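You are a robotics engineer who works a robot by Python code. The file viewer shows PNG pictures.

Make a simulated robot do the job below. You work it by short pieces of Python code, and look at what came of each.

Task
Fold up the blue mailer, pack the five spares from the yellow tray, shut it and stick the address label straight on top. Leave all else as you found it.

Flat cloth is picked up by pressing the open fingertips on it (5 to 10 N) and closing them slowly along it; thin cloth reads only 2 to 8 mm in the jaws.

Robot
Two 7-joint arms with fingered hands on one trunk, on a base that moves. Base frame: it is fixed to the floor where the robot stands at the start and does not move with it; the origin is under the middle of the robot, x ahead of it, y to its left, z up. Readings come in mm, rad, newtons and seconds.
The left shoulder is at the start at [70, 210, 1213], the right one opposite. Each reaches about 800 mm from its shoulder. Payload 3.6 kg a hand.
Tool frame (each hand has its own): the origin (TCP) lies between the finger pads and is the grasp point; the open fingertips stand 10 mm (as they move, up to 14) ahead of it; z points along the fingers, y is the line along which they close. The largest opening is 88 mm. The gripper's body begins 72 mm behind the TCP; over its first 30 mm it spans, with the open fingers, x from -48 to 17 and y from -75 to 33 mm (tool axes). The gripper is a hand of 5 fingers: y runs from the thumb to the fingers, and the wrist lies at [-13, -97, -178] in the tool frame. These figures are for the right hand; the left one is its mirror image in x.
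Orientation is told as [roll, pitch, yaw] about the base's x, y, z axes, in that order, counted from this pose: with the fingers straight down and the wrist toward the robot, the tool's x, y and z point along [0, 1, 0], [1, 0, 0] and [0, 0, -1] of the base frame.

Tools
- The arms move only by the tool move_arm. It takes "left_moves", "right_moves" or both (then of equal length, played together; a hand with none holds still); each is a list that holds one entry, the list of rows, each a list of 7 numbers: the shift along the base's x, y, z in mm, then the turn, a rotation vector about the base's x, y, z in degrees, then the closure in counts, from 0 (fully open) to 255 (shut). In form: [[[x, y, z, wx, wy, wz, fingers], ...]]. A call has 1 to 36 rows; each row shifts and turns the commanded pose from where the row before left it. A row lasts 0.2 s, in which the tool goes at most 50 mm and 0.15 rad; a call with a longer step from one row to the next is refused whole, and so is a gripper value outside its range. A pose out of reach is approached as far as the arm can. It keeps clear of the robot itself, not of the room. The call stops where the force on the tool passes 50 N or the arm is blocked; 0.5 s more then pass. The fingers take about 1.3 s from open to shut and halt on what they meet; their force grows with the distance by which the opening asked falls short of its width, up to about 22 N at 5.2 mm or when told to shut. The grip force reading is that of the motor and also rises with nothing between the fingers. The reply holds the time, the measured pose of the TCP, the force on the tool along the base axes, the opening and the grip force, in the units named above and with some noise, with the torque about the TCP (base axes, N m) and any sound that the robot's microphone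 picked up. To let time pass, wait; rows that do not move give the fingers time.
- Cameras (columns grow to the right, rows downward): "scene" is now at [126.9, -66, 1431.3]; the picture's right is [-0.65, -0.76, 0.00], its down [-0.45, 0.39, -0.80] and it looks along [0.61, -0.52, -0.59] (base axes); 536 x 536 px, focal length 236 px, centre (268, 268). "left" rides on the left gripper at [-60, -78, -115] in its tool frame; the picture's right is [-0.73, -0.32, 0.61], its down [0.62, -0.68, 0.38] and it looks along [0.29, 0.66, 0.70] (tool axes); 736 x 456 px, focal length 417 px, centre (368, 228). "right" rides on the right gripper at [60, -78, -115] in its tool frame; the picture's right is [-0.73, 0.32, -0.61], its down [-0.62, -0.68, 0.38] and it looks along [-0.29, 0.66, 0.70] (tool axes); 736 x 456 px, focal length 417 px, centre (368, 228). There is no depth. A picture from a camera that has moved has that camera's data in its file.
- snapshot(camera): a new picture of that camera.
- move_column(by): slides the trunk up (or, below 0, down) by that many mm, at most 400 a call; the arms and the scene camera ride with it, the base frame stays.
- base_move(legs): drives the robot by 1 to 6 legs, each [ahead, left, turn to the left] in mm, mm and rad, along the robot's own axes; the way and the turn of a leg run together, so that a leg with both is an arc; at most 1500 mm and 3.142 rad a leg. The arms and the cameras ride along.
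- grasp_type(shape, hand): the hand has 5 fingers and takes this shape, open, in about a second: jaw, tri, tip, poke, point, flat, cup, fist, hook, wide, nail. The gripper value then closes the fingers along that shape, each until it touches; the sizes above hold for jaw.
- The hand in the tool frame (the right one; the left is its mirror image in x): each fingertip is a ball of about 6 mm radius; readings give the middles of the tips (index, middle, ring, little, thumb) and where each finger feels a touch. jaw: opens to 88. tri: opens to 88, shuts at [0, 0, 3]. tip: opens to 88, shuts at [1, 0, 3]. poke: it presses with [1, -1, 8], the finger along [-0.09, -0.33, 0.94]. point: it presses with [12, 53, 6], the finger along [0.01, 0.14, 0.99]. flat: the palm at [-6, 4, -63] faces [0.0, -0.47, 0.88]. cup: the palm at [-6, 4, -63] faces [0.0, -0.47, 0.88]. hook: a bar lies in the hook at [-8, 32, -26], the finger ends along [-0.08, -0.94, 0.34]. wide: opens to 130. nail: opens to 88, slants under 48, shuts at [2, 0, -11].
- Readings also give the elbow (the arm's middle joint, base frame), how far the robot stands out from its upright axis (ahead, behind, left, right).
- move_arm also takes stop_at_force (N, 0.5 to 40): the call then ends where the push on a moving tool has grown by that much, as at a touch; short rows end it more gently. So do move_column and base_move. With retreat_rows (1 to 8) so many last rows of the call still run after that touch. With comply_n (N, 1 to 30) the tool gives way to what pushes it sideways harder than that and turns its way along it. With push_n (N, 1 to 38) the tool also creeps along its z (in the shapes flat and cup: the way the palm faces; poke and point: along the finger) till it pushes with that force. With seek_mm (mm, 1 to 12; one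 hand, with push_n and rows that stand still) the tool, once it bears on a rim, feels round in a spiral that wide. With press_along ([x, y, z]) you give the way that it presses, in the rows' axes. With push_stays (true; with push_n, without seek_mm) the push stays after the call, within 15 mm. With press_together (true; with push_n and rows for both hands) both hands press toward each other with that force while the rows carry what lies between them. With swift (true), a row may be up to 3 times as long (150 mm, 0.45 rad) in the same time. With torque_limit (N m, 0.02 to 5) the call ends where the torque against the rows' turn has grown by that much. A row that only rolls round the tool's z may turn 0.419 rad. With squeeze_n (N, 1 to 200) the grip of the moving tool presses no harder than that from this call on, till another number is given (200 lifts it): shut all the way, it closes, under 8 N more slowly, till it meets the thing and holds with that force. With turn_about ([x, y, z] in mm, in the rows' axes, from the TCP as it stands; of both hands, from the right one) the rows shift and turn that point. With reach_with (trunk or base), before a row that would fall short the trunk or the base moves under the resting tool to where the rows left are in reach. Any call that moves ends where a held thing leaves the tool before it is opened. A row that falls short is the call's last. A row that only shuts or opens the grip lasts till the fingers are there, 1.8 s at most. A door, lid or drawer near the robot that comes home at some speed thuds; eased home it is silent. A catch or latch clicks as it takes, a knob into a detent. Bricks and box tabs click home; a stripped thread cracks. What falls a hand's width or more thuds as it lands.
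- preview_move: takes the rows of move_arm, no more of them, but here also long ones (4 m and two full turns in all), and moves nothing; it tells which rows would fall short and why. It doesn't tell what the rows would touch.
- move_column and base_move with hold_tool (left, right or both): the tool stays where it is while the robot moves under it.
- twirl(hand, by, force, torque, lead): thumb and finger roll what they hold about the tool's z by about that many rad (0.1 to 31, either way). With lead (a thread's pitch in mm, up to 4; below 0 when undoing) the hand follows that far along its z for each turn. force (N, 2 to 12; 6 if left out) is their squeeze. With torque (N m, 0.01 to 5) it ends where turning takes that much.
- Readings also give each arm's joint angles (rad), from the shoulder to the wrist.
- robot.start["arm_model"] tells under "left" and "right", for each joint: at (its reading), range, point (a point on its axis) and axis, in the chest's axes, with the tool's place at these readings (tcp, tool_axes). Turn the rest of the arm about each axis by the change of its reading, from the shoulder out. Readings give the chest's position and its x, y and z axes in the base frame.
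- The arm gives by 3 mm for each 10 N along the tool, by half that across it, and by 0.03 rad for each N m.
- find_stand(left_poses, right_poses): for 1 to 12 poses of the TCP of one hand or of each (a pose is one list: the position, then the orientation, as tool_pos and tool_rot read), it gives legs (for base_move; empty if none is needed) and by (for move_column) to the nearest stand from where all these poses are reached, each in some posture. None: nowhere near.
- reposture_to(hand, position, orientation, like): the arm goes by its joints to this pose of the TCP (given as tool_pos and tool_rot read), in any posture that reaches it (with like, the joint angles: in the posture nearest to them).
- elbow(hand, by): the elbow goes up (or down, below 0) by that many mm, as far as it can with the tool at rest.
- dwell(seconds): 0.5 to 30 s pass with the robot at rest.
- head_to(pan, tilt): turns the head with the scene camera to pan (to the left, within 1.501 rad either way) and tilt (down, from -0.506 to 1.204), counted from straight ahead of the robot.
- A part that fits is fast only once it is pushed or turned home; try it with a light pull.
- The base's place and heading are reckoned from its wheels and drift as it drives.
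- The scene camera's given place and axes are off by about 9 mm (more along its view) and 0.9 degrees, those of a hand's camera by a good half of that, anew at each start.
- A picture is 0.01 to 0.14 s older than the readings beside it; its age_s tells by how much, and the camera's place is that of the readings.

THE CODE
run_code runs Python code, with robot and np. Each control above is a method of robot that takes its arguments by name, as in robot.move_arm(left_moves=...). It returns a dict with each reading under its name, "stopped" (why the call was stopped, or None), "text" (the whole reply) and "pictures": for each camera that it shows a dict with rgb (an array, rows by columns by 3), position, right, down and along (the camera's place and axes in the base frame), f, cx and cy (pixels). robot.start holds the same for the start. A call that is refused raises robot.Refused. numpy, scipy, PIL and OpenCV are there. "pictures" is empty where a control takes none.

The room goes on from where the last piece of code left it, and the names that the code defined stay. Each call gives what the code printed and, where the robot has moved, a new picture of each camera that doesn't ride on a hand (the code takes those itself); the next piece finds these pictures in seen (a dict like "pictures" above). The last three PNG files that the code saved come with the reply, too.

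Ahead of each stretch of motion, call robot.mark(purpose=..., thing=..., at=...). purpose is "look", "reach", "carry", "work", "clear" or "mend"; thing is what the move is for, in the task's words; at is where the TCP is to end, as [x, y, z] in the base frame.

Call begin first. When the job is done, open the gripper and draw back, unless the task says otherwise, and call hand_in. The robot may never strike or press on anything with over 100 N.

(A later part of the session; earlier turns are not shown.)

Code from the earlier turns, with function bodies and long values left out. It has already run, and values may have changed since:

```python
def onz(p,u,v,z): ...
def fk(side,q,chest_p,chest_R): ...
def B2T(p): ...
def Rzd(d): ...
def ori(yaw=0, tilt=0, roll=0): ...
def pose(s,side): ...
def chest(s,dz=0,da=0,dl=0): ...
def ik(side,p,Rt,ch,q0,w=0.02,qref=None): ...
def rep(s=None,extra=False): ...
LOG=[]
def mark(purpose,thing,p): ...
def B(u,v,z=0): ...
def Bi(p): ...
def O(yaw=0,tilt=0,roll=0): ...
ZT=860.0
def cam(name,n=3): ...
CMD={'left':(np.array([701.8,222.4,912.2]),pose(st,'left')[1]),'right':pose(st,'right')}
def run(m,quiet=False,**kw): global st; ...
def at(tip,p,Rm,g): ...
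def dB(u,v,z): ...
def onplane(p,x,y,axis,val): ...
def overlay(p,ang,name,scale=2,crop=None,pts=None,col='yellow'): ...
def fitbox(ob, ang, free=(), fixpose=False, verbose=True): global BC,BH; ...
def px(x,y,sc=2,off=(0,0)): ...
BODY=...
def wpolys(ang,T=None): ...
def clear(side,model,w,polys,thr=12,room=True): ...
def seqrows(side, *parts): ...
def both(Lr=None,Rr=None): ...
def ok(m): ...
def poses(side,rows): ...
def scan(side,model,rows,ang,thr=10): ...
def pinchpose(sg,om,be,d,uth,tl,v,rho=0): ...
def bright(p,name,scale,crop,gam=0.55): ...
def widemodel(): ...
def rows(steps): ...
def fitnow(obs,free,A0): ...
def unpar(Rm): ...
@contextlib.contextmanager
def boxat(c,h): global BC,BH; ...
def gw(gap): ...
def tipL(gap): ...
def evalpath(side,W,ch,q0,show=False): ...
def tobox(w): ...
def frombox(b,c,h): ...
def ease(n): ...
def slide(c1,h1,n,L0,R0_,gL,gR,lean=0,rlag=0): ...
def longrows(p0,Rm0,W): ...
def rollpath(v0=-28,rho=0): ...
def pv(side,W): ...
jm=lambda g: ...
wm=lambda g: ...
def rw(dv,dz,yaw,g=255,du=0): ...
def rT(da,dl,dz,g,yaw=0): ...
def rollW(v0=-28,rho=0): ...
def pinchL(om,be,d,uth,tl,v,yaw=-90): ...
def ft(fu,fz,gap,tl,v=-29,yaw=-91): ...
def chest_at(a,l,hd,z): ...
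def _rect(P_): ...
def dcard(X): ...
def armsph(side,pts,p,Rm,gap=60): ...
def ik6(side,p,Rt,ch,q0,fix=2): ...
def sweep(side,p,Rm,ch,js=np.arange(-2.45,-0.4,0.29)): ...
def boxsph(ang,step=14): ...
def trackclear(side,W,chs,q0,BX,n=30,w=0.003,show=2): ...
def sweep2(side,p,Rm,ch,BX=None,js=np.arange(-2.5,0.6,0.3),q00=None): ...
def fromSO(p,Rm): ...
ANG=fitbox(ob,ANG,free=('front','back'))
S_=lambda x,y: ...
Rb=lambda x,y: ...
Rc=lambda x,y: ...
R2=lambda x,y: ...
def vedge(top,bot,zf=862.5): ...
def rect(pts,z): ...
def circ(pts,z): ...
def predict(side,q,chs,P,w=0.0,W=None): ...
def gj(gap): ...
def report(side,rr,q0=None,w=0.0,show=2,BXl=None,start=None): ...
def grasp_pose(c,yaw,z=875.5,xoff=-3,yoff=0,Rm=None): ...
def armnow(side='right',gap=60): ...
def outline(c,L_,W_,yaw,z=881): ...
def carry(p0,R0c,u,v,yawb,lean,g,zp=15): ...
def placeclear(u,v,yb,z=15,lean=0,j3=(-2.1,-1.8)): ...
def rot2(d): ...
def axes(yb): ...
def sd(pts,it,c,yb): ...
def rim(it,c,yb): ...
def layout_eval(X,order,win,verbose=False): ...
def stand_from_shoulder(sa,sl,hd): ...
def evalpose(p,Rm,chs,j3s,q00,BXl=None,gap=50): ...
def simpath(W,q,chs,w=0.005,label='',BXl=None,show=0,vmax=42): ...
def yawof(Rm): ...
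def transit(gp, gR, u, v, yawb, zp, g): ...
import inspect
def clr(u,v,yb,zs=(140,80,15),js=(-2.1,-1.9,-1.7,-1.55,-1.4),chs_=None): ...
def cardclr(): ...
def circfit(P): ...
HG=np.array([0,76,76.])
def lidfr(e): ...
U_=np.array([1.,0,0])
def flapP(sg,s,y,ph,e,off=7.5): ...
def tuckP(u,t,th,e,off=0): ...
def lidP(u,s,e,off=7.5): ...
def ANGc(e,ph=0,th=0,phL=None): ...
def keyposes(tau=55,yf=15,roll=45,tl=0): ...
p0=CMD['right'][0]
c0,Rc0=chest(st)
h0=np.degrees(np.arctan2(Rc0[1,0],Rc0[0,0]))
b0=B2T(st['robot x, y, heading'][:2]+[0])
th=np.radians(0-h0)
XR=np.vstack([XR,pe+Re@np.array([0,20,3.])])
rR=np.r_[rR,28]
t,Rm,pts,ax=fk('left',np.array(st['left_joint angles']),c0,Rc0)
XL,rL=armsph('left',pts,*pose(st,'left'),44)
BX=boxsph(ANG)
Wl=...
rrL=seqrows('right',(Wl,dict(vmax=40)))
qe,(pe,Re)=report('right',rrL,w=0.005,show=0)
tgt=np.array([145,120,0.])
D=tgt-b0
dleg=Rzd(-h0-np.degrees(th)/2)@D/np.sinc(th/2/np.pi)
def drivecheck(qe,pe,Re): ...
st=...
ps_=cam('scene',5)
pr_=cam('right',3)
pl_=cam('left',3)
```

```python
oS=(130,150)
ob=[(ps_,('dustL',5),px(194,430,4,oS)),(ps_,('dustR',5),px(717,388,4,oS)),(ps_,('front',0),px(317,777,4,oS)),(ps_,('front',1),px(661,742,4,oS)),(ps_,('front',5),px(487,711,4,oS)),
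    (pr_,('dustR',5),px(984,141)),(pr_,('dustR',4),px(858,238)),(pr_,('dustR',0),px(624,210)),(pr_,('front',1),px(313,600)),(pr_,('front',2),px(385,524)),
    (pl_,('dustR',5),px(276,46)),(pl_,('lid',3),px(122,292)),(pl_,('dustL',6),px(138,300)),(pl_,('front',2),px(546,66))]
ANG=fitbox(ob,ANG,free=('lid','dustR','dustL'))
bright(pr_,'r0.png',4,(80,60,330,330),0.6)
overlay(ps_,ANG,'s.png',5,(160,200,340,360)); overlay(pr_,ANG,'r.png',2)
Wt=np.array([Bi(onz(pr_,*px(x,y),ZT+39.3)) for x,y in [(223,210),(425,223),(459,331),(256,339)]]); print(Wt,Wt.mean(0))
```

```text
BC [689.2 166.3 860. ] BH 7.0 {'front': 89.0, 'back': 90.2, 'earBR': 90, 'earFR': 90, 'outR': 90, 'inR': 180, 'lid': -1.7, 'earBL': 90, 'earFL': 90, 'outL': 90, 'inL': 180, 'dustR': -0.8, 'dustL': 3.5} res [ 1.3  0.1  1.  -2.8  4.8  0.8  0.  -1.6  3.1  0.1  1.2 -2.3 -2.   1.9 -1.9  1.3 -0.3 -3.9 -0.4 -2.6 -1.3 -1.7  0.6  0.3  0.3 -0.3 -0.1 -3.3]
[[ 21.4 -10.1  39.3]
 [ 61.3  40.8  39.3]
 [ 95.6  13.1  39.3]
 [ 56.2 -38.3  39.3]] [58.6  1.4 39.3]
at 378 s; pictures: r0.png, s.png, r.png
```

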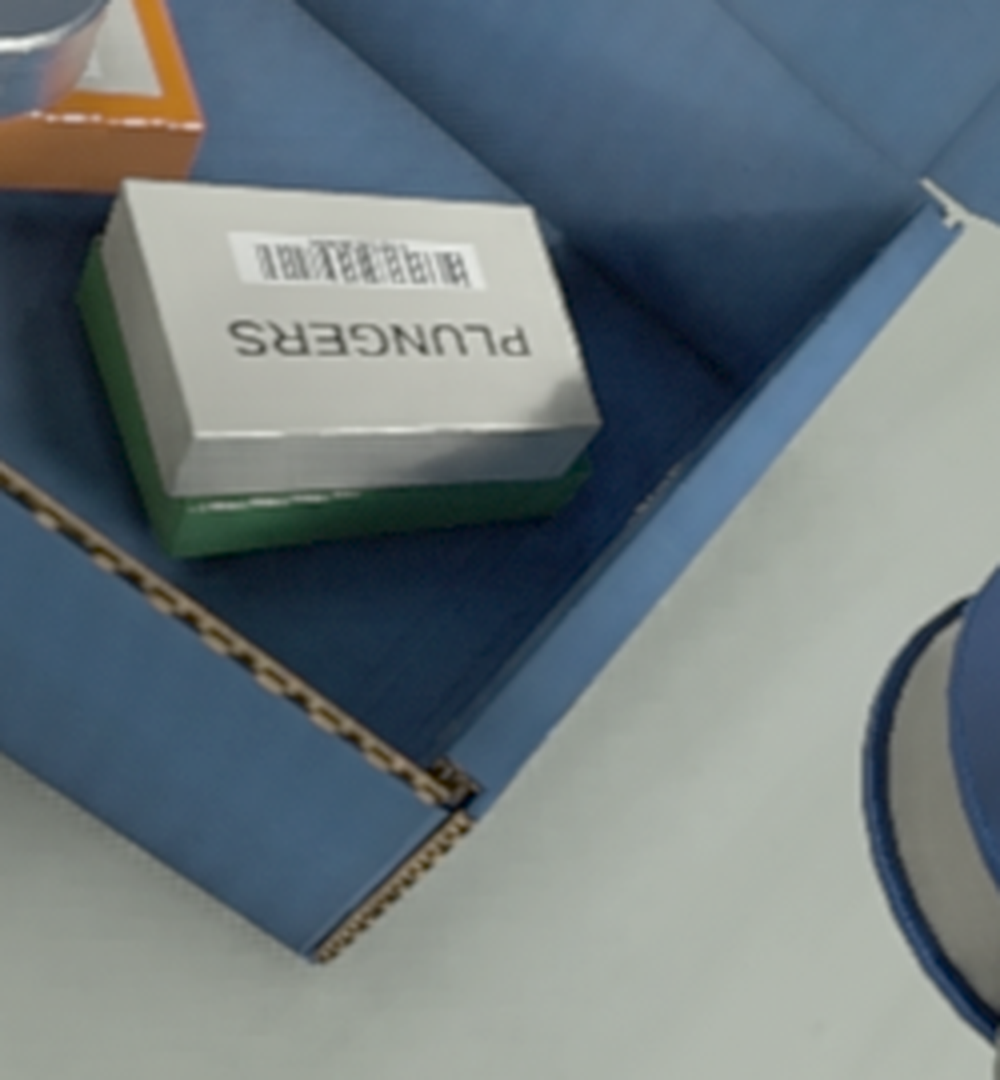

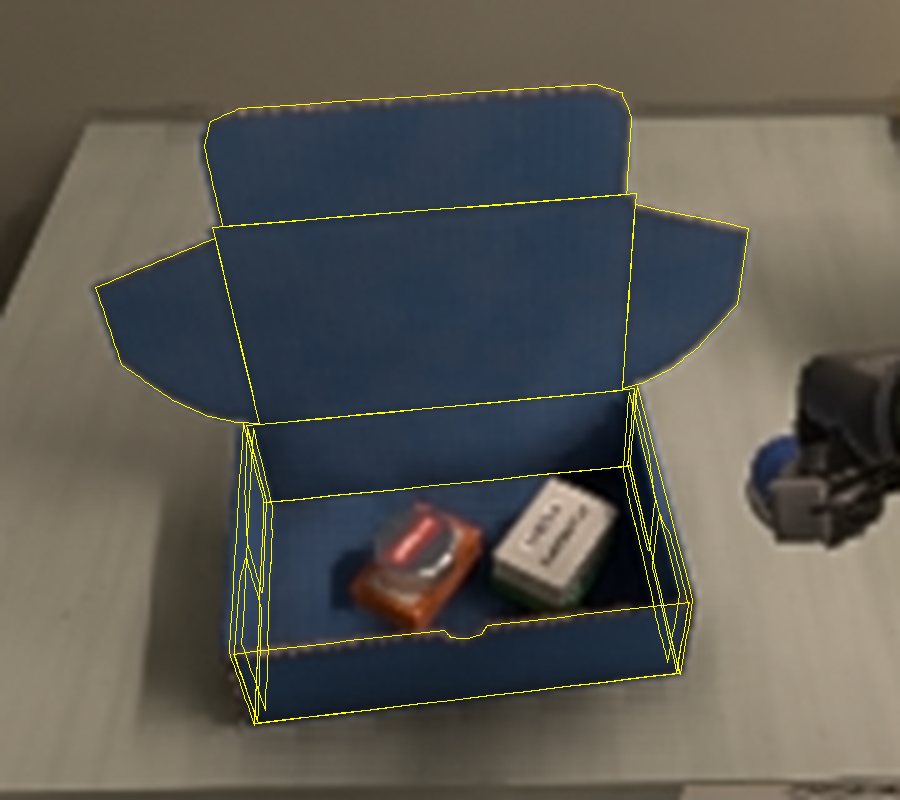

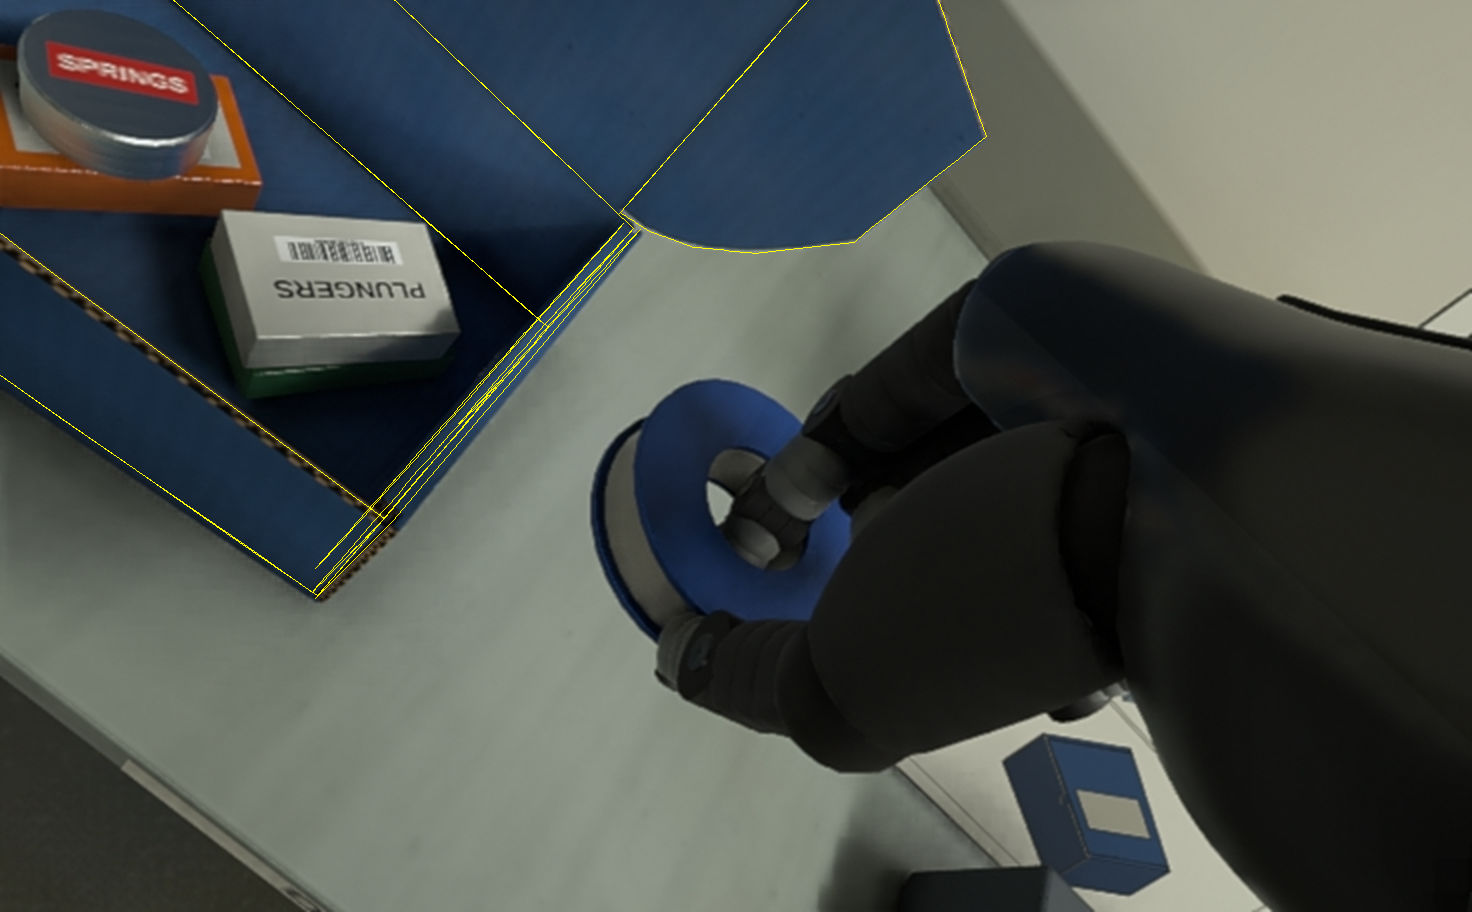

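```python
ANG.update(lid=-0.8,dustR=0,dustL=1)
# spool centre in the tool frame
img=pr_['rgb'].astype(float); p,Rm=pose(st,'right')
E=[(635,455),(650,410),(690,381),(730,380),(775,397),(640,500),(660,560),(700,607)]
Pt=np.array([Rm.T@(onplane(pr_,*px(x,y),p+Rm@np.array([0,0,-4.5]),Rm[:,2])-p) for x,y in E]) if False else np.array([Rm.T@(onz(pr_,*px(x,y),p[2]+4.5)-p) for x,y in E])
print('top',circfit(Pt))
Eb=[(591,500),(600,455),(620,430),(600,555),(625,605),(650,635)]
print('bottom',circfit([Rm.T@(onz(pr_,*px(x,y),p[2]-11)-p) for x,y in Eb]))
def quasi(pathf,mu=0.8,kl=2.3,kf=1.5,bl=18,bf=12,W=2.5,mt=0.44,n=600,e0=90.5,show=6):
    e,ph,bv=e0,0.,0.; anchor=None; out=[]; kn=20.
    for i in range(n+1):
        c=pathf(i/n)
        for it in range(60):
            d,nn=lidfr(e); pr=np.radians(ph); yv=np.cos(pr)*U_+np.sin(pr)*nn; m=np.sin(pr)*U_-np.cos(pr)*nn
            r=c-(HG+109.5*U_+[0,bv,0]); s_,y_,h=r@d,r@yv,r@m; N=max(0,kn*(7.5-h))
            if N==0 or anchor is None: anchor=np.array([s_,y_])
            T=kn*(np.array([s_,y_])-anchor); 
            if np.linalg.norm(T)>mu*N: T*=mu*N/max(np.linalg.norm(T),1e-9); 
            F=-N*m+T[0]*d+T[1]*yv
            Mf=N*y_-min(kf*ph,kf*60); Ml=2*(F@(s_*nn-y_*np.sin(pr)*d))+30*np.cos(np.radians(e))-min(kl*(e0-e),kl*60); Fv=2*F[1]; cap=mt*(W-2*F[2])
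            db=lambda x,b:np.sign(x)*max(0,abs(x)-b)
            ph+=db(Mf,bf)*4e-4; e-=db(Ml,bl)*1e-4; bv+=db(Fv,cap)*0.008
        anchor=np.array([s_,y_])-T/kn; out.append((i/n,e,ph,bv,s_,y_,N))
    o=np.array(out); print('  min e %.0f | end e %.0f ph %.0f slide %.0f s %.0f y %.0f'%(o[:,1].min(),*o[-1,1:6])); return o
for s0,y0,s1,y1 in [(58,45,58,45),(54,52,62,43),(45,42,60,40),(54,52,54,50),(40,40,40,40)]:
    print(s0,y0,s1,y1)
    for mu in (0.6,0.9): quasi(lambda f:flapP(1,s0+(s1-s0)*f,y0+(y1-y0)*f,-3+96*f,90),mu=mu,n=200)
```

```text
top (array([ 7., 18.]), np.float64(51.12757957180064))
bottom (array([ 5.6, 18.8]), np.float64(54.05984624370685))
58 45 58 45
  min e 65 | end e 65 ph 14 slide -25 s 61 y 3
  min e 65 | end e 65 ph 15 slide -25 s 61 y 3
54 52 62 43
  min e 67 | end e 67 ph 14 slide -24 s 65 y 4
  min e 68 | end e 68 ph 15 slide -25 s 64 y 3
45 42 60 40
  min e 71 | end e 71 ph 13 slide -26 s 61 y 4
  min e 72 | end e 72 ph 13 slide -27 s 61 y 4
54 52 54 50
  min e 62 | end e 62 ph 17 slide -28 s 58 y 3
  min e 62 | end e 62 ph 19 slide -29 s 58 y 3
40 40 40 40
  min e 69 | end e 69 ph 15 slide -32 s 40 y 4
  min e 69 | end e 69 ph 17 slide -32 s 40 y 3
at 378 s; pictures: none, as the robot has not moved
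```

```python
FP=np.array([(1,0),(4,12),(13,28),(30,45),(62,65),(118,65),(141,0)],float)
def nearpoly(Q,P=FP):
    A=P; Bv=np.roll(P,-1,0)-P; t=np.clip(((Q[:,None]-A)*Bv).sum(2)/(Bv**2).sum(1),0,1); C_=A+t[...,None]*Bv; dd=np.linalg.norm(Q[:,None]-C_,axis=2); k=dd.argmin(1)
    ins=(Bv[:,0]*(Q[:,None,1]-A[:,1])-Bv[:,1]*(Q[:,None,0]-A[:,0])<=0).all(1)
    return np.where(ins[:,None],Q,C_[np.arange(len(Q)),k])
def quasi2(tips,rod,mu=0.8,kl=2.3,kf=1.5,bl=18,bf=12,W=2.3,mt=0.44,e0=90.5,its=25,verbose=False):
    e,ph,bv=e0,0.,0.; T=np.zeros(3); kn=10.; out=[]; L_=np.arange(0,50,1.0); prev=tips[0]
    for c in tips:
        dc=c-prev; prev=c; dflap=np.zeros(3)
        for it in range(its):
            d,nn=lidfr(e); pr=np.radians(ph); yv=np.cos(pr)*U_+np.sin(pr)*nn; o=HG+109.5*U_+[0,bv,0]
            X=c-L_[:,None]*rod; Q=np.c_[(X-o)@d,(X-o)@yv]; Cq=nearpoly(Q); Y=o+Cq[:,:1]*d+Cq[:,1:]*yv; dist=np.linalg.norm(X-Y,axis=1); k=dist.argmin()
            nrm=(Y[k]-X[k])/dist[k]; N=max(0,kn*(7.5-dist[k])); T=T+kn*(dc-dflap); dc=np.zeros(3); T-=nrm*(T@nrm)
            if np.linalg.norm(T)>mu*N: T*=mu*N/max(np.linalg.norm(T),1e-9)
            F=N*nrm+T; s_,y_=Cq[k]; Jf=y_*(-np.sin(pr)*U_+np.cos(pr)*nn); Jl=s_*nn-y_*np.sin(pr)*d
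            Mf=F@Jf-min(kf*ph,kf*60); Ml=2*F@Jl+30*np.cos(np.radians(e))-min(kl*(e0-e),kl*60); cap=mt*(W-2*F[2]); db=lambda x,b:np.sign(x)*max(0,abs(x)-b)
            dp=db(Mf,bf)*4e-4; dl=db(Ml,bl)*1.2e-4; dv=db(2*F[1],cap)*0.012
            ph+=dp; e-=dl; bv+=dv; dflap=Jf*np.radians(dp)+Jl*np.radians(dl)+[0,dv,0]
        out.append((e,ph,bv,s_,y_,N,L_[k],*F))
    o=np.array(out)
    if verbose: print(np.round(o[::len(o)//12],1))
    print('  min e %.0f | end e %.0f ph %.0f slide %.0f s %.0f y %.0f maxN %.1f'%(o[:,0].min(),*o[-1,:5],o[:,5].max())); return o
print(nearpoly(np.array([[60,30.],[80,70.]])))
```

```text
[[60. 30.]
 [80. 65.]]
at 378 s; pictures: none, as the robot has not moved
```

```python
def roddir(az,dn): az,dn=np.radians([az,dn]); return np.array([-np.sin(az)*np.cos(dn),np.cos(az)*np.cos(dn),-np.sin(dn)])
def sweepTips(az,dn,s_tip,y_end,ph_end=94,e=90,n=150,sg=1):
    # finger heading az (0 = along +v, 90 = straight inward); edge contact till the flap is parallel to it, then the tip on the face
    ov=65-y_end; out=[]; hd=roddir(az,0); nrm=np.array([np.cos(np.radians(az)),np.sin(np.radians(az)),0]); par=90-az
    for ph in np.linspace(-4,ph_end,n):
        if ph<par: c=flapP(1,s_tip,65,ph,e,0)+7.5*nrm+ov*hd
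        else: c=flapP(1,s_tip,y_end,ph,e,7.5)
        out.append(c*[sg,1,1])
    return np.array(out)
for az,dn,s_tip,y_end in [(45,45,50,45),(40,45,55,45),(35,40,58,45),(45,35,58,45)]:
    print(az,dn,s_tip,y_end); tp=sweepTips(az,dn,s_tip,y_end)
    for mu,kf,W_,err in [(0.8,1.5,2.3,(0,0,0)),(0.6,1.5,2.3,(0,0,0)),(0.8,2.5,1.8,(0,0,0)),(0.8,1.5,2.3,(3,3,0)),(0.8,1.5,2.3,(-3,-3,0))]:
        quasi2(tp+err,roddir(az,dn),mu=mu,kf=kf,kl=kf*1.53,W=W_,verbose=(az==45 and dn==45 and mu==0.8 and kf==1.5 and err==(0,0,0)))
```

```text
45 45 50 45
[[ 90.5   0.    0.   72.7  65.    0.   32.    0.    0.    0. ]
 [ 89.2   1.8  -1.4  69.8  65.    1.   28.   -1.2  -0.2   0.1]
 [ 87.    5.5  -4.2  71.4  65.    1.1  30.   -1.4  -0.2   0.2]
 [ 84.7   9.5  -7.   74.1  65.    0.9  33.   -1.1  -0.2   0.1]
 [ 82.5  13.7  -9.8  78.8  65.    0.9  38.   -1.1  -0.3   0.1]
 [ 80.3  17.8 -12.5  84.6  65.    0.7  44.   -0.8  -0.3   0.1]
 [ 78.1  21.4 -14.9  90.   64.7   0.4  49.   -0.4  -0.3   0.1]
 [ 76.4  23.5 -16.6  91.3  60.6   0.4  49.   -0.5  -0.3   0.1]
 [ 74.8  25.5 -18.1  92.5  56.3   0.5  49.   -0.6  -0.3   0.1]
 [ 73.1  27.3 -19.6  93.6  51.3   0.6  49.   -0.6  -0.3   0. ]
 [ 70.8  28.2 -22.2  53.6  17.5   1.4   0.   -1.6  -0.6  -0.3]
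 [ 68.2  27.9 -25.2  53.3  10.9   1.5   0.   -1.8  -0.7  -0.4]
 [ 65.5  26.4 -27.5  52.8   4.1   1.6   0.   -1.8  -0.7  -0.5]]
  min e 64 | end e 64 ph 25 slide -28 s 53 y 1 maxN 1.6
  min e 63 | end e 63 ph 23 slide -27 s 53 y 2 maxN 1.2
  min e 67 | end e 67 ph 20 slide -31 s 93 y 28 maxN 1.4
  min e 67 | end e 67 ph 27 slide -26 s 53 y 4 maxN 1.7
  min e 62 | end e 62 ph 23 slide -30 s 53 y 0 maxN 3.5
40 45 55 45
  min e 65 | end e 65 ph 28 slide -26 s 58 y 1 maxN 2.8
  min e 63 | end e 63 ph 24 slide -24 s 59 y 1 maxN 1.2
  min e 66 | end e 66 ph 23 slide -29 s 99 y 26 maxN 3.1
  min e 67 | end e 67 ph 32 slide -24 s 58 y 4 maxN 4.7
  min e 63 | end e 63 ph 25 slide -28 s 60 y 0 maxN 10.2
35 40 58 45
  min e 87 | end e 88 ph 95 slide -12 s 59 y 30 maxN 9.4
  min e 64 | end e 64 ph 32 slide -23 s 104 y 26 maxN 3.1
  min e 88 | end e 89 ph 94 slide -10 s 58 y 34 maxN 9.9
  min e 89 | end e 89 ph 90 slide -10 s 58 y 32 maxN 14.1
  min e 88 | end e 88 ph 101 slide -17 s 59 y 29 maxN 14.2
45 35 58 45
  min e 66 | end e 66 ph 29 slide -26 s 61 y 1 maxN 1.6
  min e 64 | end e 64 ph 26 slide -24 s 62 y 1 maxN 1.1
  min e 68 | end e 68 ph 26 slide -30 s 96 y 33 maxN 1.6
  min e 68 | end e 68 ph 31 slide -23 s 61 y 4 maxN 1.9
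  min e 64 | end e 64 ph 26 slide -28 s 63 y 0 maxN 2.7
at 378 s; pictures: none, as the robot has not moved
```

```python
src=inspect.getsource(quasi2).replace('kn=10.','kn=2.').replace('its=25','its=3').replace('*4e-4','*3e-3').replace('*1.2e-4','*6e-4').replace('*0.012','*0.06')
exec(src)
import time; t0=time.time()
for az,dn,s_tip,y_end in [(45,45,50,45),(35,40,58,45),(88,45,58,45)]:
    print(az,dn,s_tip,y_end); tp=sweepTips(az,dn,s_tip,y_end,n=1800)
    for mu,kf,W_,err in [(0.8,1.5,2.3,(0,0,0)),(0.6,1.5,2.3,(0,0,0)),(0.8,2.5,1.8,(0,0,0)),(0.8,1.5,2.3,(3,3,0)),(0.8,1.5,2.3,(-3,-3,0))]:
        tp2=np.vstack([np.linspace(tp[0]+[6,6,0],tp[0],100),tp])+err
        quasi2(tp2,roddir(az,dn),mu=mu,kf=kf,kl=kf*1.53,W=W_,verbose=(az==45 and mu==0.8 and kf==1.5 and err==(0,0,0)))
    print(time.time()-t0)
```

```text
45 45 50 45
[[ 90.5   0.    0.   73.4  65.    0.   33.    0.    0.    0. ]
 [ 90.5   0.    0.   70.6  65.    0.   29.    0.    0.    0. ]
 [ 86.4   4.   -0.   69.9  65.    0.4  28.   -0.3  -0.3   0.3]
 [ 83.6   9.1  -1.2  72.2  65.    0.7  30.   -0.8  -0.3   0.3]
 [ 81.6  14.9  -2.8  76.5  65.    0.8  34.   -0.9  -0.4   0.3]
 [ 79.4  20.3  -4.6  82.8  65.    0.9  40.   -1.1  -0.4   0.3]
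 [ 76.3  24.1  -6.5  91.4  65.    0.9  48.   -1.   -0.4   0.2]
 [ 72.2  24.5  -7.7  94.9  61.3   0.6  49.   -0.6  -0.4   0.1]
 [ 69.3  24.5  -9.9  55.6  29.1   1.    0.   -1.2  -0.6  -0.1]
 [ 66.6  24.5 -13.8  55.8  23.    1.1   0.   -1.2  -0.6  -0.2]
 [ 63.4  22.6 -17.2  55.9  16.3   1.2   0.   -1.3  -0.7  -0.3]
 [ 59.7  17.5 -19.4  55.7   9.6   1.1   0.   -1.1  -0.7  -0.3]
 [ 56.8  12.2 -20.1  55.7   3.1   1.    0.   -1.   -0.7  -0.4]]
  min e 57 | end e 57 ph 12 slide -20 s 56 y 3 maxN 1.2
  min e 51 | end e 51 ph 12 slide -14 s 59 y 3 maxN 1.0
  min e 67 | end e 67 ph 13 slide -35 s 91 y 28 maxN 1.2
  min e 62 | end e 62 ph 14 slide -21 s 54 y 6 maxN 1.5
  min e 55 | end e 55 ph 10 slide -21 s 56 y 0 maxN 1.5
8.632877111434937
35 40 58 45
  min e 85 | end e 89 ph 93 slide -7 s 59 y 37 maxN 2.9
  min e 52 | end e 52 ph 13 slide -8 s 112 y 25 maxN 1.3
  min e 86 | end e 92 ph 91 slide -12 s 57 y 35 maxN 4.8
  min e 87 | end e 90 ph 88 slide -2 s 58 y 41 maxN 2.6
  min e 86 | end e 89 ph 98 slide -13 s 58 y 34 maxN 3.2
16.81665587425232
88 45 58 45
  min e 57 | end e 57 ph 7 slide -15 s 65 y 3 maxN 0.7
  min e 54 | end e 54 ph 8 slide -12 s 67 y 3 maxN 0.7
  min e 78 | end e 78 ph 4 slide -40 s 58 y 4 maxN 0.5
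  min e 57 | end e 57 ph 8 slide -12 s 65 y 6 maxN 0.7
  min e 56 | end e 56 ph 6 slide -18 s 65 y 1 maxN 0.7
25.35444974899292
at 378 s; pictures: none, as the robot has not moved
```

```python
for az,dn,s_tip,y_end in [(25,40,52,47),(18,40,52,47),(25,25,58,47)]:
    print(az,dn,s_tip,y_end); tp=sweepTips(az,dn,s_tip,y_end,ph_end=96,n=1500)
    for mu,kf,W_,err in [(0.8,1.5,2.3,(0,0,0)),(0.6,1.5,2.3,(0,0,0)),(0.8,2.5,1.8,(0,0,0)),(0.8,1.5,2.3,(3,3,0)),(0.8,1.5,2.3,(-3,-3,0)),(0.8,1.5,2.3,(-3,3,0))]:
        tp2=np.vstack([np.linspace(tp[0]+[5,12,0],tp[0],150),tp])+err
        quasi2(tp2,roddir(az,dn),mu=mu,kf=kf,kl=kf*1.53,W=W_,verbose=(az==25 and dn==40 and mu==0.8 and kf==1.5 and err==(0,0,0)))
```

```text
25 40 52 47
[[90.5  0.   0.  77.8 65.   0.  40.   0.   0.   0. ]
 [90.5  0.   0.  70.7 65.   0.  29.   0.   0.   0. ]
 [88.5  2.6  0.  66.8 65.   0.3 23.  -0.2 -0.2  0.1]
 [86.7  7.2 -3.5 68.5 65.   1.9 25.  -2.1  0.1  1. ]
 [90.7 19.4 -4.3 67.2 65.   2.1 24.  -2.4  0.1  0.5]
 [91.9 29.8 -4.3 66.5 65.   1.7 24.  -2.   0.  -0. ]
 [92.4 39.3 -4.3 66.5 65.   1.8 25.  -2.   0.4 -0.4]
 [92.6 48.6 -4.3 66.  65.   2.  25.  -2.3  0.5 -0.7]
 [92.3 57.8 -4.3 66.  65.   1.7 25.  -2.1  0.4 -0.6]
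 [92.1 65.7 -4.3 50.6 45.1  2.1  0.  -2.3 -0.  -0.3]
 [91.5 75.  -4.4 50.9 44.3  2.4  0.  -2.4 -0.4  0.3]
 [91.5 84.6 -5.1 50.9 43.5  2.5  0.  -2.5 -0.4  0.3]
 [91.4 94.6 -6.1 50.9 42.4  2.6  0.  -2.6 -0.4  0.3]]
  min e 87 | end e 91 ph 95 slide -6 s 51 y 42 maxN 3.1
  min e 86 | end e 90 ph 95 slide -6 s 52 y 42 maxN 2.6
  min e 87 | end e 92 ph 94 slide -7 s 51 y 42 maxN 4.0
  min e 88 | end e 92 ph 91 slide -0 s 51 y 46 maxN 2.8
  min e 86 | end e 91 ph 100 slide -14 s 51 y 37 maxN 3.0
  min e 85 | end e 91 ph 100 slide -9 s 51 y 36 maxN 3.1
18 40 52 47
  min e 87 | end e 92 ph 95 slide -6 s 51 y 43 maxN 3.2
  min e 87 | end e 92 ph 95 slide -6 s 51 y 43 maxN 3.1
  min e 87 | end e 92 ph 94 slide -6 s 50 y 44 maxN 3.9
  min e 88 | end e 93 ph 91 slide 0 s 50 y 47 maxN 3.6
  min e 87 | end e 91 ph 100 slide -13 s 52 y 38 maxN 2.9
  min e 85 | end e 91 ph 101 slide -11 s 51 y 34 maxN 3.3
25 25 58 47
  min e 87 | end e 92 ph 95 slide -5 s 57 y 43 maxN 2.9
  min e 87 | end e 91 ph 95 slide -6 s 57 y 43 maxN 2.6
  min e 87 | end e 92 ph 94 slide -6 s 56 y 43 maxN 3.9
  min e 88 | end e 92 ph 91 slide -0 s 57 y 46 maxN 3.0
  min e 87 | end e 91 ph 100 slide -13 s 58 y 38 maxN 2.9
  min e 85 | end e 91 ph 100 slide -10 s 57 y 35 maxN 3.1
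at 378 s; pictures: none, as the robot has not moved
```

```python
def tipmodel(gap):
    y=gap/2+6; k=gap/88
    return [('tip1',(0,y,2.5),6),('dip1',(2,14+k*38,-14.5),7),('pip1',(5,26+k*26,-37.5),8),('c2',(-9,33,-30),8),('c2b',(-8,10,-22),7),('c3',(-23,30,-35),8),('c3b',(-22,8,-30),7),('c4',(-35,22,-45),8),
            ('th',(0,-y,2),6),('thIP',(0,-20-k*30,-19),8),('thMCP',(0,-32-k*12,-50),12),('thB',(0,-31,-78),17)]+BODY
tm=lambda g:tipmodel(88*(1-g/255))
GAP=62; TR=np.array([0,GAP/2+6,3.5]); TL=np.array([-5,GAP/2+6,3.5])
RR1=O(29,55); RL1=O(-26,55)
def P1(side,n=9):
    sg=1 if side=='right' else -1
    tp=sweepTips(25,40,54,47,ph_end=96,e=90.5,n=n,sg=1)+[1,1,0]
    return [at(TR if sg>0 else TL,B(*(c*[sg,1,1])),RR1 if sg>0 else RL1,gj(GAP) if sg>0 else gw(GAP)) for c in tp]
def P2(side,es=(80,70,60,52),s=56,y=44):
    sg=1 if side=='right' else -1
    return [at(TR if sg>0 else TL,B(*flapP(sg,s,y,95,e)),RR1 if sg>0 else RL1,gj(GAP) if sg>0 else gw(GAP)) for e in es]
chs=chest(st)
preL=(P1('left')[0][0]+dB(-10,4,0),RL1,gw(GAP)); preR=(P1('right')[0][0]+dB(10,4,0),RR1,gj(GAP))
WL=[(np.array([600,440,1040.]),ori(-42,25),gw(GAP)),(preL[0]+dB(-25,-10,10),O(-29,50),gw(GAP)),preL]
guard=[at(np.array([-5,6,3.]),B(*lidP(-85,100,e)),O(-75,35),255) for e in (50,25,0)]
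rrl=seqrows('left',(WL,dict(vmax=40)),(P1('left'),dict(n=10)),(P2('left'),dict(n=5)),(guard,dict(vmax=40)))
o=predict('left',st['left_joint angles'],chs,poses('left',rrl),0.005)
for i,(w,(q,pts,e)) in enumerate(zip(poses('left',rrl),o)):
    if i%2==0: print(i,np.round(w[0]),np.round(q,1),'e%.0f'%e,np.round(pts[3]))
print(robot.preview_move(left_moves=[rrl[:36]])['text'])
for side,mod in (('left',wm),('right',tm)):
    for w,(e,ph) in zip(P1(side)+P2(side),[(90.5,p) for p in np.linspace(-4,96,9)]+[(e,92) for e in (80,70,60,52)]):
        print(side[0],e,round(ph),clear(side,mod(w[2]),w,wpolys(ANGc(e,max(ph,0))),12)[:5])
```

```text
0 [ 427.  524. 1045.] [ 0.9  2.1 -1.3  2.1 -0.7  0.9  1.7] e0 [ 130.  623. 1339.]
2 [ 505.  482. 1044.] [ 0.9  1.9 -1.3  2.1 -0.7  0.7  1.8] e0 [ 171.  638. 1309.]
4 [ 580.  448. 1041.] [ 0.9  1.7 -1.3  2.1 -0.7  0.4  1.9] e0 [ 216.  645. 1276.]
6 [ 655.  426. 1023.] [ 0.7  1.5 -1.1  1.9  0.1  0.1  1.1] e0 [ 264.  640. 1229.]
8 [724. 407. 981.] [ 0.2  1.  -0.5  1.7  0.3  0.1  0.7] e0 [ 278.  586. 1093.]
10 [750. 375. 962.] [ 0.1  0.7 -0.3  1.6  0.2  0.1  0.5] e0 [ 281.  517. 1021.]
12 [739. 363. 962.] [ 0.1  0.6 -0.3  1.7  0.1  0.1  0.5] e0 [ 270.  510. 1014.]
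14 [714. 353. 962.] [-0.   0.6 -0.3  1.8  0.1  0.   0.5] e0 [ 246.  506. 1008.]
16 [696. 335. 962.] [-0.1  0.6 -0.2  1.8  0.1 -0.   0.4] e0 [229. 494. 999.]
18 [686. 311. 962.] [-0.1  0.5 -0.2  1.9  0.1 -0.   0.4] e0 [220. 476. 989.]
20 [684. 295. 962.] [-0.1  0.4 -0.2  1.9  0.  -0.1  0.4] e0 [219. 463. 983.]
22 [672. 293. 949.] [-0.1  0.4 -0.2  1.9  0.  -0.   0.4] e0 [207. 458. 981.]
24 [662. 292. 929.] [-0.2  0.4 -0.2  1.9  0.   0.   0.3] e0 [196. 451. 979.]
26 [669. 289. 945.] [-0.1  0.5 -0.3  1.9  0.  -0.   0.4] e0 [216. 482. 992.]
28 [689. 279. 994.] [ 0.3  0.9 -0.7  1.9  0.3 -0.   0.6] e0 [ 300.  570. 1079.]
30 [ 697.  270. 1013.] [ 1.1  1.1 -1.5  1.8  0.4  0.2  0.8] e0 [ 371.  594. 1184.]
32 [ 698.  261. 1016.] [ 1.5  1.  -2.   1.6  0.2  0.5  1.2] e0 [ 416.  573. 1236.]
34 [661. 256. 962.] [ 1.3  1.  -1.9  1.6  0.2  0.4  1. ] e0 [ 402.  578. 1203.]
every row is in reach
left fingertips at the last pose, as now bent (base frame): [[698.0, -50.0, 957.0], [713.0, -50.0, 956.0], [726.0, -49.0, 959.0], [738.0, -44.0, 968.0], [704.0, -4.0, 925.0]]
l 90.5 -4 [(5, 'pip1', 'dustL'), (8, 'dip1', 'dustL')]
l 90.5 8 [(4, 'dip1', 'dustL'), (6, 'pip1', 'dustL')]
l 90.5 21 [(4, 'dip1', 'dustL'), (6, 'pip1', 'dustL')]
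l 90.5 34 [(4, 'dip1', 'dustL'), (6, 'pip1', 'dustL'), (11, 'tip1', 'dustL')]
l 90.5 46 [(4, 'dip1', 'dustL'), (6, 'pip1', 'dustL'), (8, 'tip1', 'dustL')]
l 90.5 58 [(3, 'dip1', 'dustL'), (5, 'tip1', 'dustL'), (6, 'pip1', 'dustL')]
l 90.5 71 [(3, 'dip1', 'dustL'), (3, 'tip1', 'dustL'), (8, 'pip1', 'dustL')]
l 90.5 84 [(3, 'tip1', 'dustL'), (6, 'dip1', 'dustL')]
l 90.5 96 [(3, 'tip1', 'dustL'), (8, 'dip1', 'dustL'), (12, 'th', 'outL')]
l 80 92 [(0, 'tip1', 'dustL'), (4, 'dip1', 'dustL'), (11, 'pip1', 'dustL'), (12, 'th', 'outL'), (12, 'tip2', 'dustL')]
l 70 92 [(0, 'tip1', 'dustL'), (4, 'dip1', 'dustL'), (11, 'pip1', 'dustL'), (12, 'th', 'outL'), (12, 'tip2', 'dustL')]
l 60 92 [(0, 'tip1', 'dustL'), (4, 'dip1', 'dustL'), (10, 'pip1', 'dustL'), (12, 'th', 'outL'), (12, 'tip2', 'dustL')]
l 52 92 [(0, 'tip1', 'dustL'), (4, 'dip1', 'dustL'), (10, 'pip1', 'dustL'), (10, 'tip1', 'inL'), (11, 'tip1', 'outL')]
r 90.5 -4 [(2, 'pip1', 'dustR'), (7, 'dip1', 'dustR')]
r 90.5 8 [(3, 'dip1', 'dustR'), (5, 'pip1', 'dustR')]
r 90.5 21 [(3, 'dip1', 'dustR'), (5, 'pip1', 'dustR')]
r 90.5 34 [(3, 'dip1', 'dustR'), (5, 'pip1', 'dustR'), (11, 'tip1', 'dustR')]
r 90.5 46 [(2, 'dip1', 'dustR'), (5, 'pip1', 'dustR'), (8, 'tip1', 'dustR')]
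r 90.5 58 [(1, 'dip1', 'dustR'), (5, 'pip1', 'dustR'), (5, 'tip1', 'dustR')]
r 90.5 71 [(2, 'dip1', 'dustR'), (3, 'tip1', 'dustR'), (6, 'pip1', 'dustR')]
r 90.5 84 [(3, 'tip1', 'dustR'), (5, 'dip1', 'dustR'), (10, 'pip1', 'dustR')]
r 90.5 96 [(3, 'tip1', 'dustR'), (7, 'dip1', 'dustR'), (9, 'th', 'outR')]
r 80 92 [(0, 'tip1', 'dustR'), (3, 'dip1', 'dustR'), (8, 'pip1', 'dustR'), (9, 'th', 'outR'), (11, 'th', 'earFR')]
r 70 92 [(0, 'tip1', 'dustR'), (3, 'dip1', 'dustR'), (8, 'pip1', 'dustR'), (9, 'th', 'outR'), (11, 'th', 'earFR')]
r 60 92 [(0, 'tip1', 'dustR'), (3, 'dip1', 'dustR'), (7, 'pip1', 'dustR'), (9, 'th', 'outR'), (11, 'th', 'earFR')]
r 52 92 [(0, 'tip1', 'dustR'), (3, 'dip1', 'dustR'), (7, 'pip1', 'dustR'), (9, 'th', 'outR'), (10, 'tip1', 'inR')]
at 378 s; pictures: scene
```

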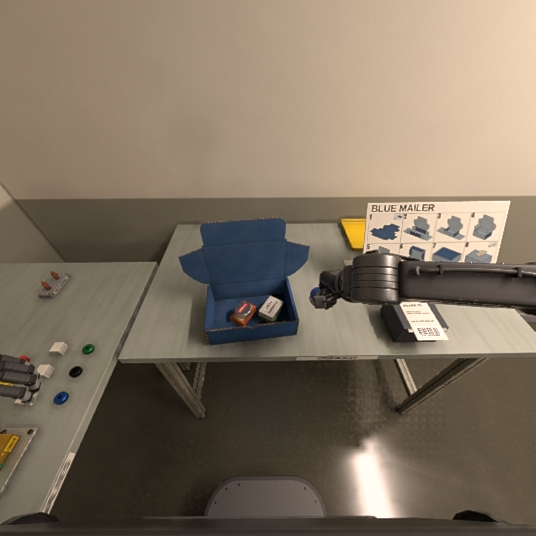

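```python
Rt_=O(6); tc=np.array([6,18.5,0])
pt=lambda z:B(58.5,1.5,z)-Rt_@tc
rrR=seqrows('right',([(pt(128)+dB(45,-8,12),Rt_,255),(pt(100),Rt_,255),(pt(61),Rt_,255)],dict(n=11)))
rrl=seqrows('left',(WL,dict(n=11)))
print(np.abs(np.array(rrl)[:,:3]).max(),np.linalg.norm(np.array(rrl)[:,:3],axis=1).max(),np.linalg.norm(np.array(rrl)[:,3:6],axis=1).max())
rrl=seqrows('left',(WL,dict(vmax=42))); n=len(rrl)
rrR=seqrows('right',([(pt(128)+dB(45,-8,12),Rt_,255),(pt(100),Rt_,255),(pt(61),Rt_,255)],dict(n=n)))
scan('right',lambda g:tipmodel(13)+[('spool',(6,18.5,3),28)],rrR,ANG,12); scan('left',wm,rrl,ANG,15)
m=both(rrl,rrR)
if ok(m):
    mark('carry','spare: tape spool',pt(50))
    run(m); print(Bi(pose(st,'right')[0]+pose(st,'right')[1]@tc))
pr_=cam('right',2); overlay(pr_,ANG,'r.png',2)
pl_=cam('left',3); overlay(pl_,ANG,'l.png',2)
```

```text
37.23486707026566 46.96422585027734 7.828856675780863
11 rows: every row is in reach
  cmd-meas left [0.7 1.1 0.9]
  cmd-meas right [-1.3  0.1 -2.1]
t 381.4 stopped: None
  left [749.3 373.9 960.8] yaw -19.2 tilt 54.9 roll 0.2 F [ 0.3  1.2 -0.2] gap 60.5 gf 0.1 q [0.13, 0.68, -0.35, 1.63, 0.4, 0.09, 0.28]
  right [682.5  98.3 923.1] yaw 13.0 tilt -0.1 roll 0.0 F [ 0.8 -0.1 -0.7] gap 11.3 gf 10.3 q [1.37, 0.47, -1.83, 1.75, 0.65, -1.06, 1.4]
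  > right_touch: [[1.8, 6.2, 1.4], -, -, -, [1.8, -5.7, 2.3]]
  > left joints allow a turn about the tool's z of: [4.538, -0.698]
  > right joints allow a turn about the tool's z of: [1.745, -0.698]
  > stops so far: 1, the hardest at 52 N
[58.8  2.8 63.1]
at 381 s; pictures: scene, r.png, l.png
```

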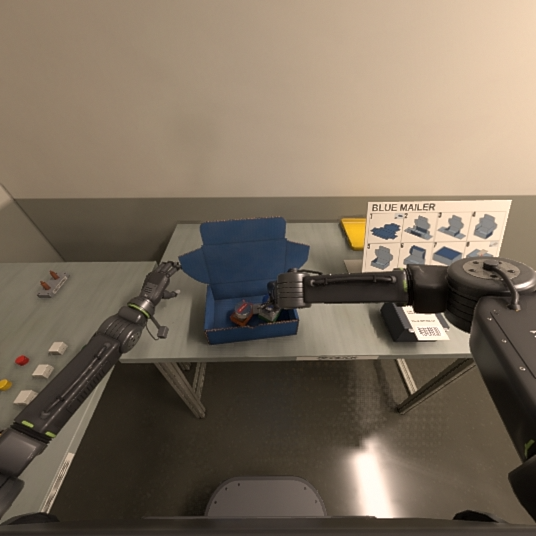

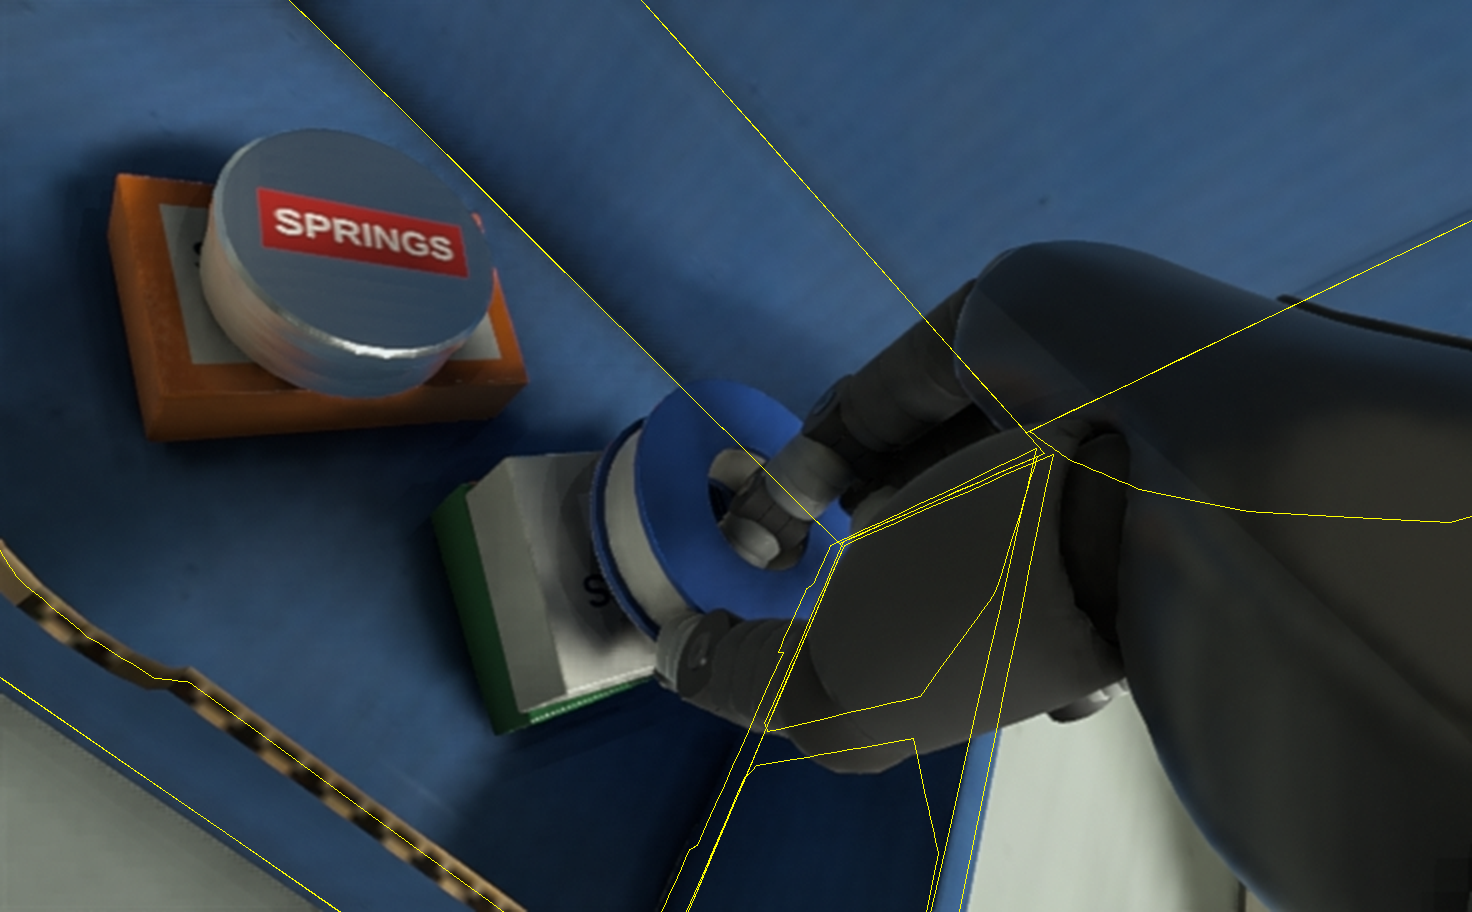

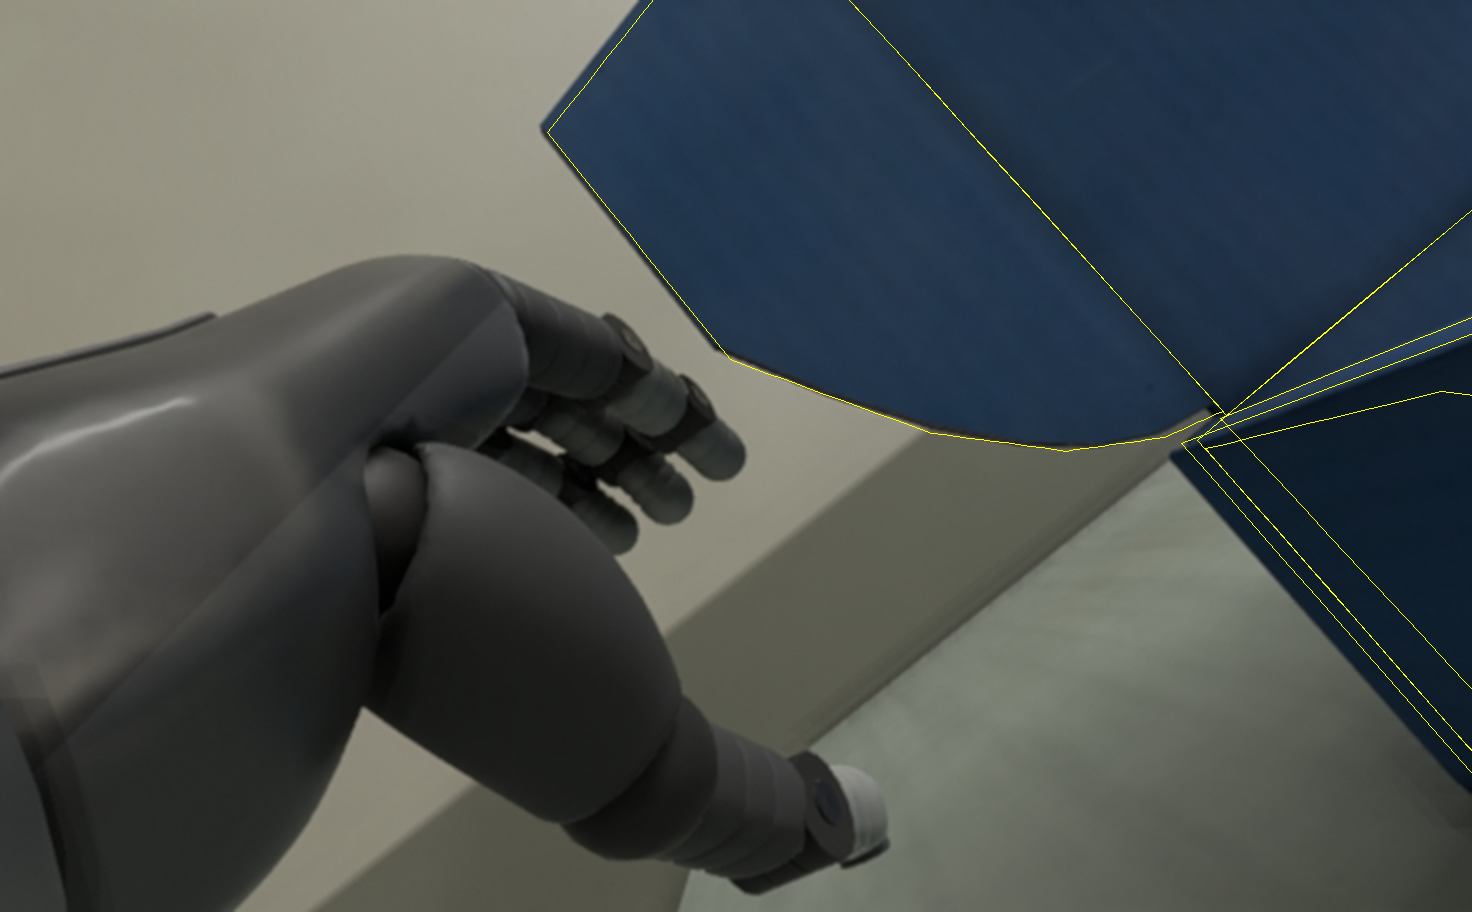

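```python
pl_pre=pl_; pr_in=pr_
CMD['right']=(pose(st,'right')[0],CMD['right'][1])
run({'right_moves':[rows([(0,-1,-5,255),(0,0,-4,255),(0,0,-3,255),(0,0,-2,255),(0,0,-2,255)])]},stop_at_force=2.5)
print(Bi(pose(st,'right')[0]))
pr_=cam('right',2); bright(pr_,'r.png',3,(150,120,520,420),0.7)
```

```text
cmd-meas right [-0.2 -0.3 -3.1]
t 383.1 stopped: stopped in row 5 (right hand): the force on the tool changed by as much as was asked; the commanded pose now lies on the row's line, as far along as the tool got
  left [749.4 373.9 960.7] yaw -19.2 tilt 54.9 roll 0.2 F [-0.1 -0.  -0.9] gap 60.5 gf 0.1 q [0.13, 0.68, -0.35, 1.63, 0.4, 0.09, 0.28]
  right [681.6  98.5 910.2] yaw 13.0 tilt -0.1 roll 0.0 F [-1.   0.5 -1.7] gap 11.4 gf 10.5 q [1.34, 0.46, -1.83, 1.74, 0.62, -1.05, 1.4]
  > right_touch: [[2.9, 5.7, 2.3], -, -, -, [1.6, -6.0, 0.6]]
  > right joints allow a turn about the tool's z of: [1.745, -0.698]
  > stops so far: 1, the hardest at 52 N
  > stopped in row 5 (right hand): the force on the tool changed by as much as was asked; the commanded pose now lies on the row's line, as far along as the tool got
[ 66.4 -15.8  50.2]
at 383 s; pictures: scene, r.png
```

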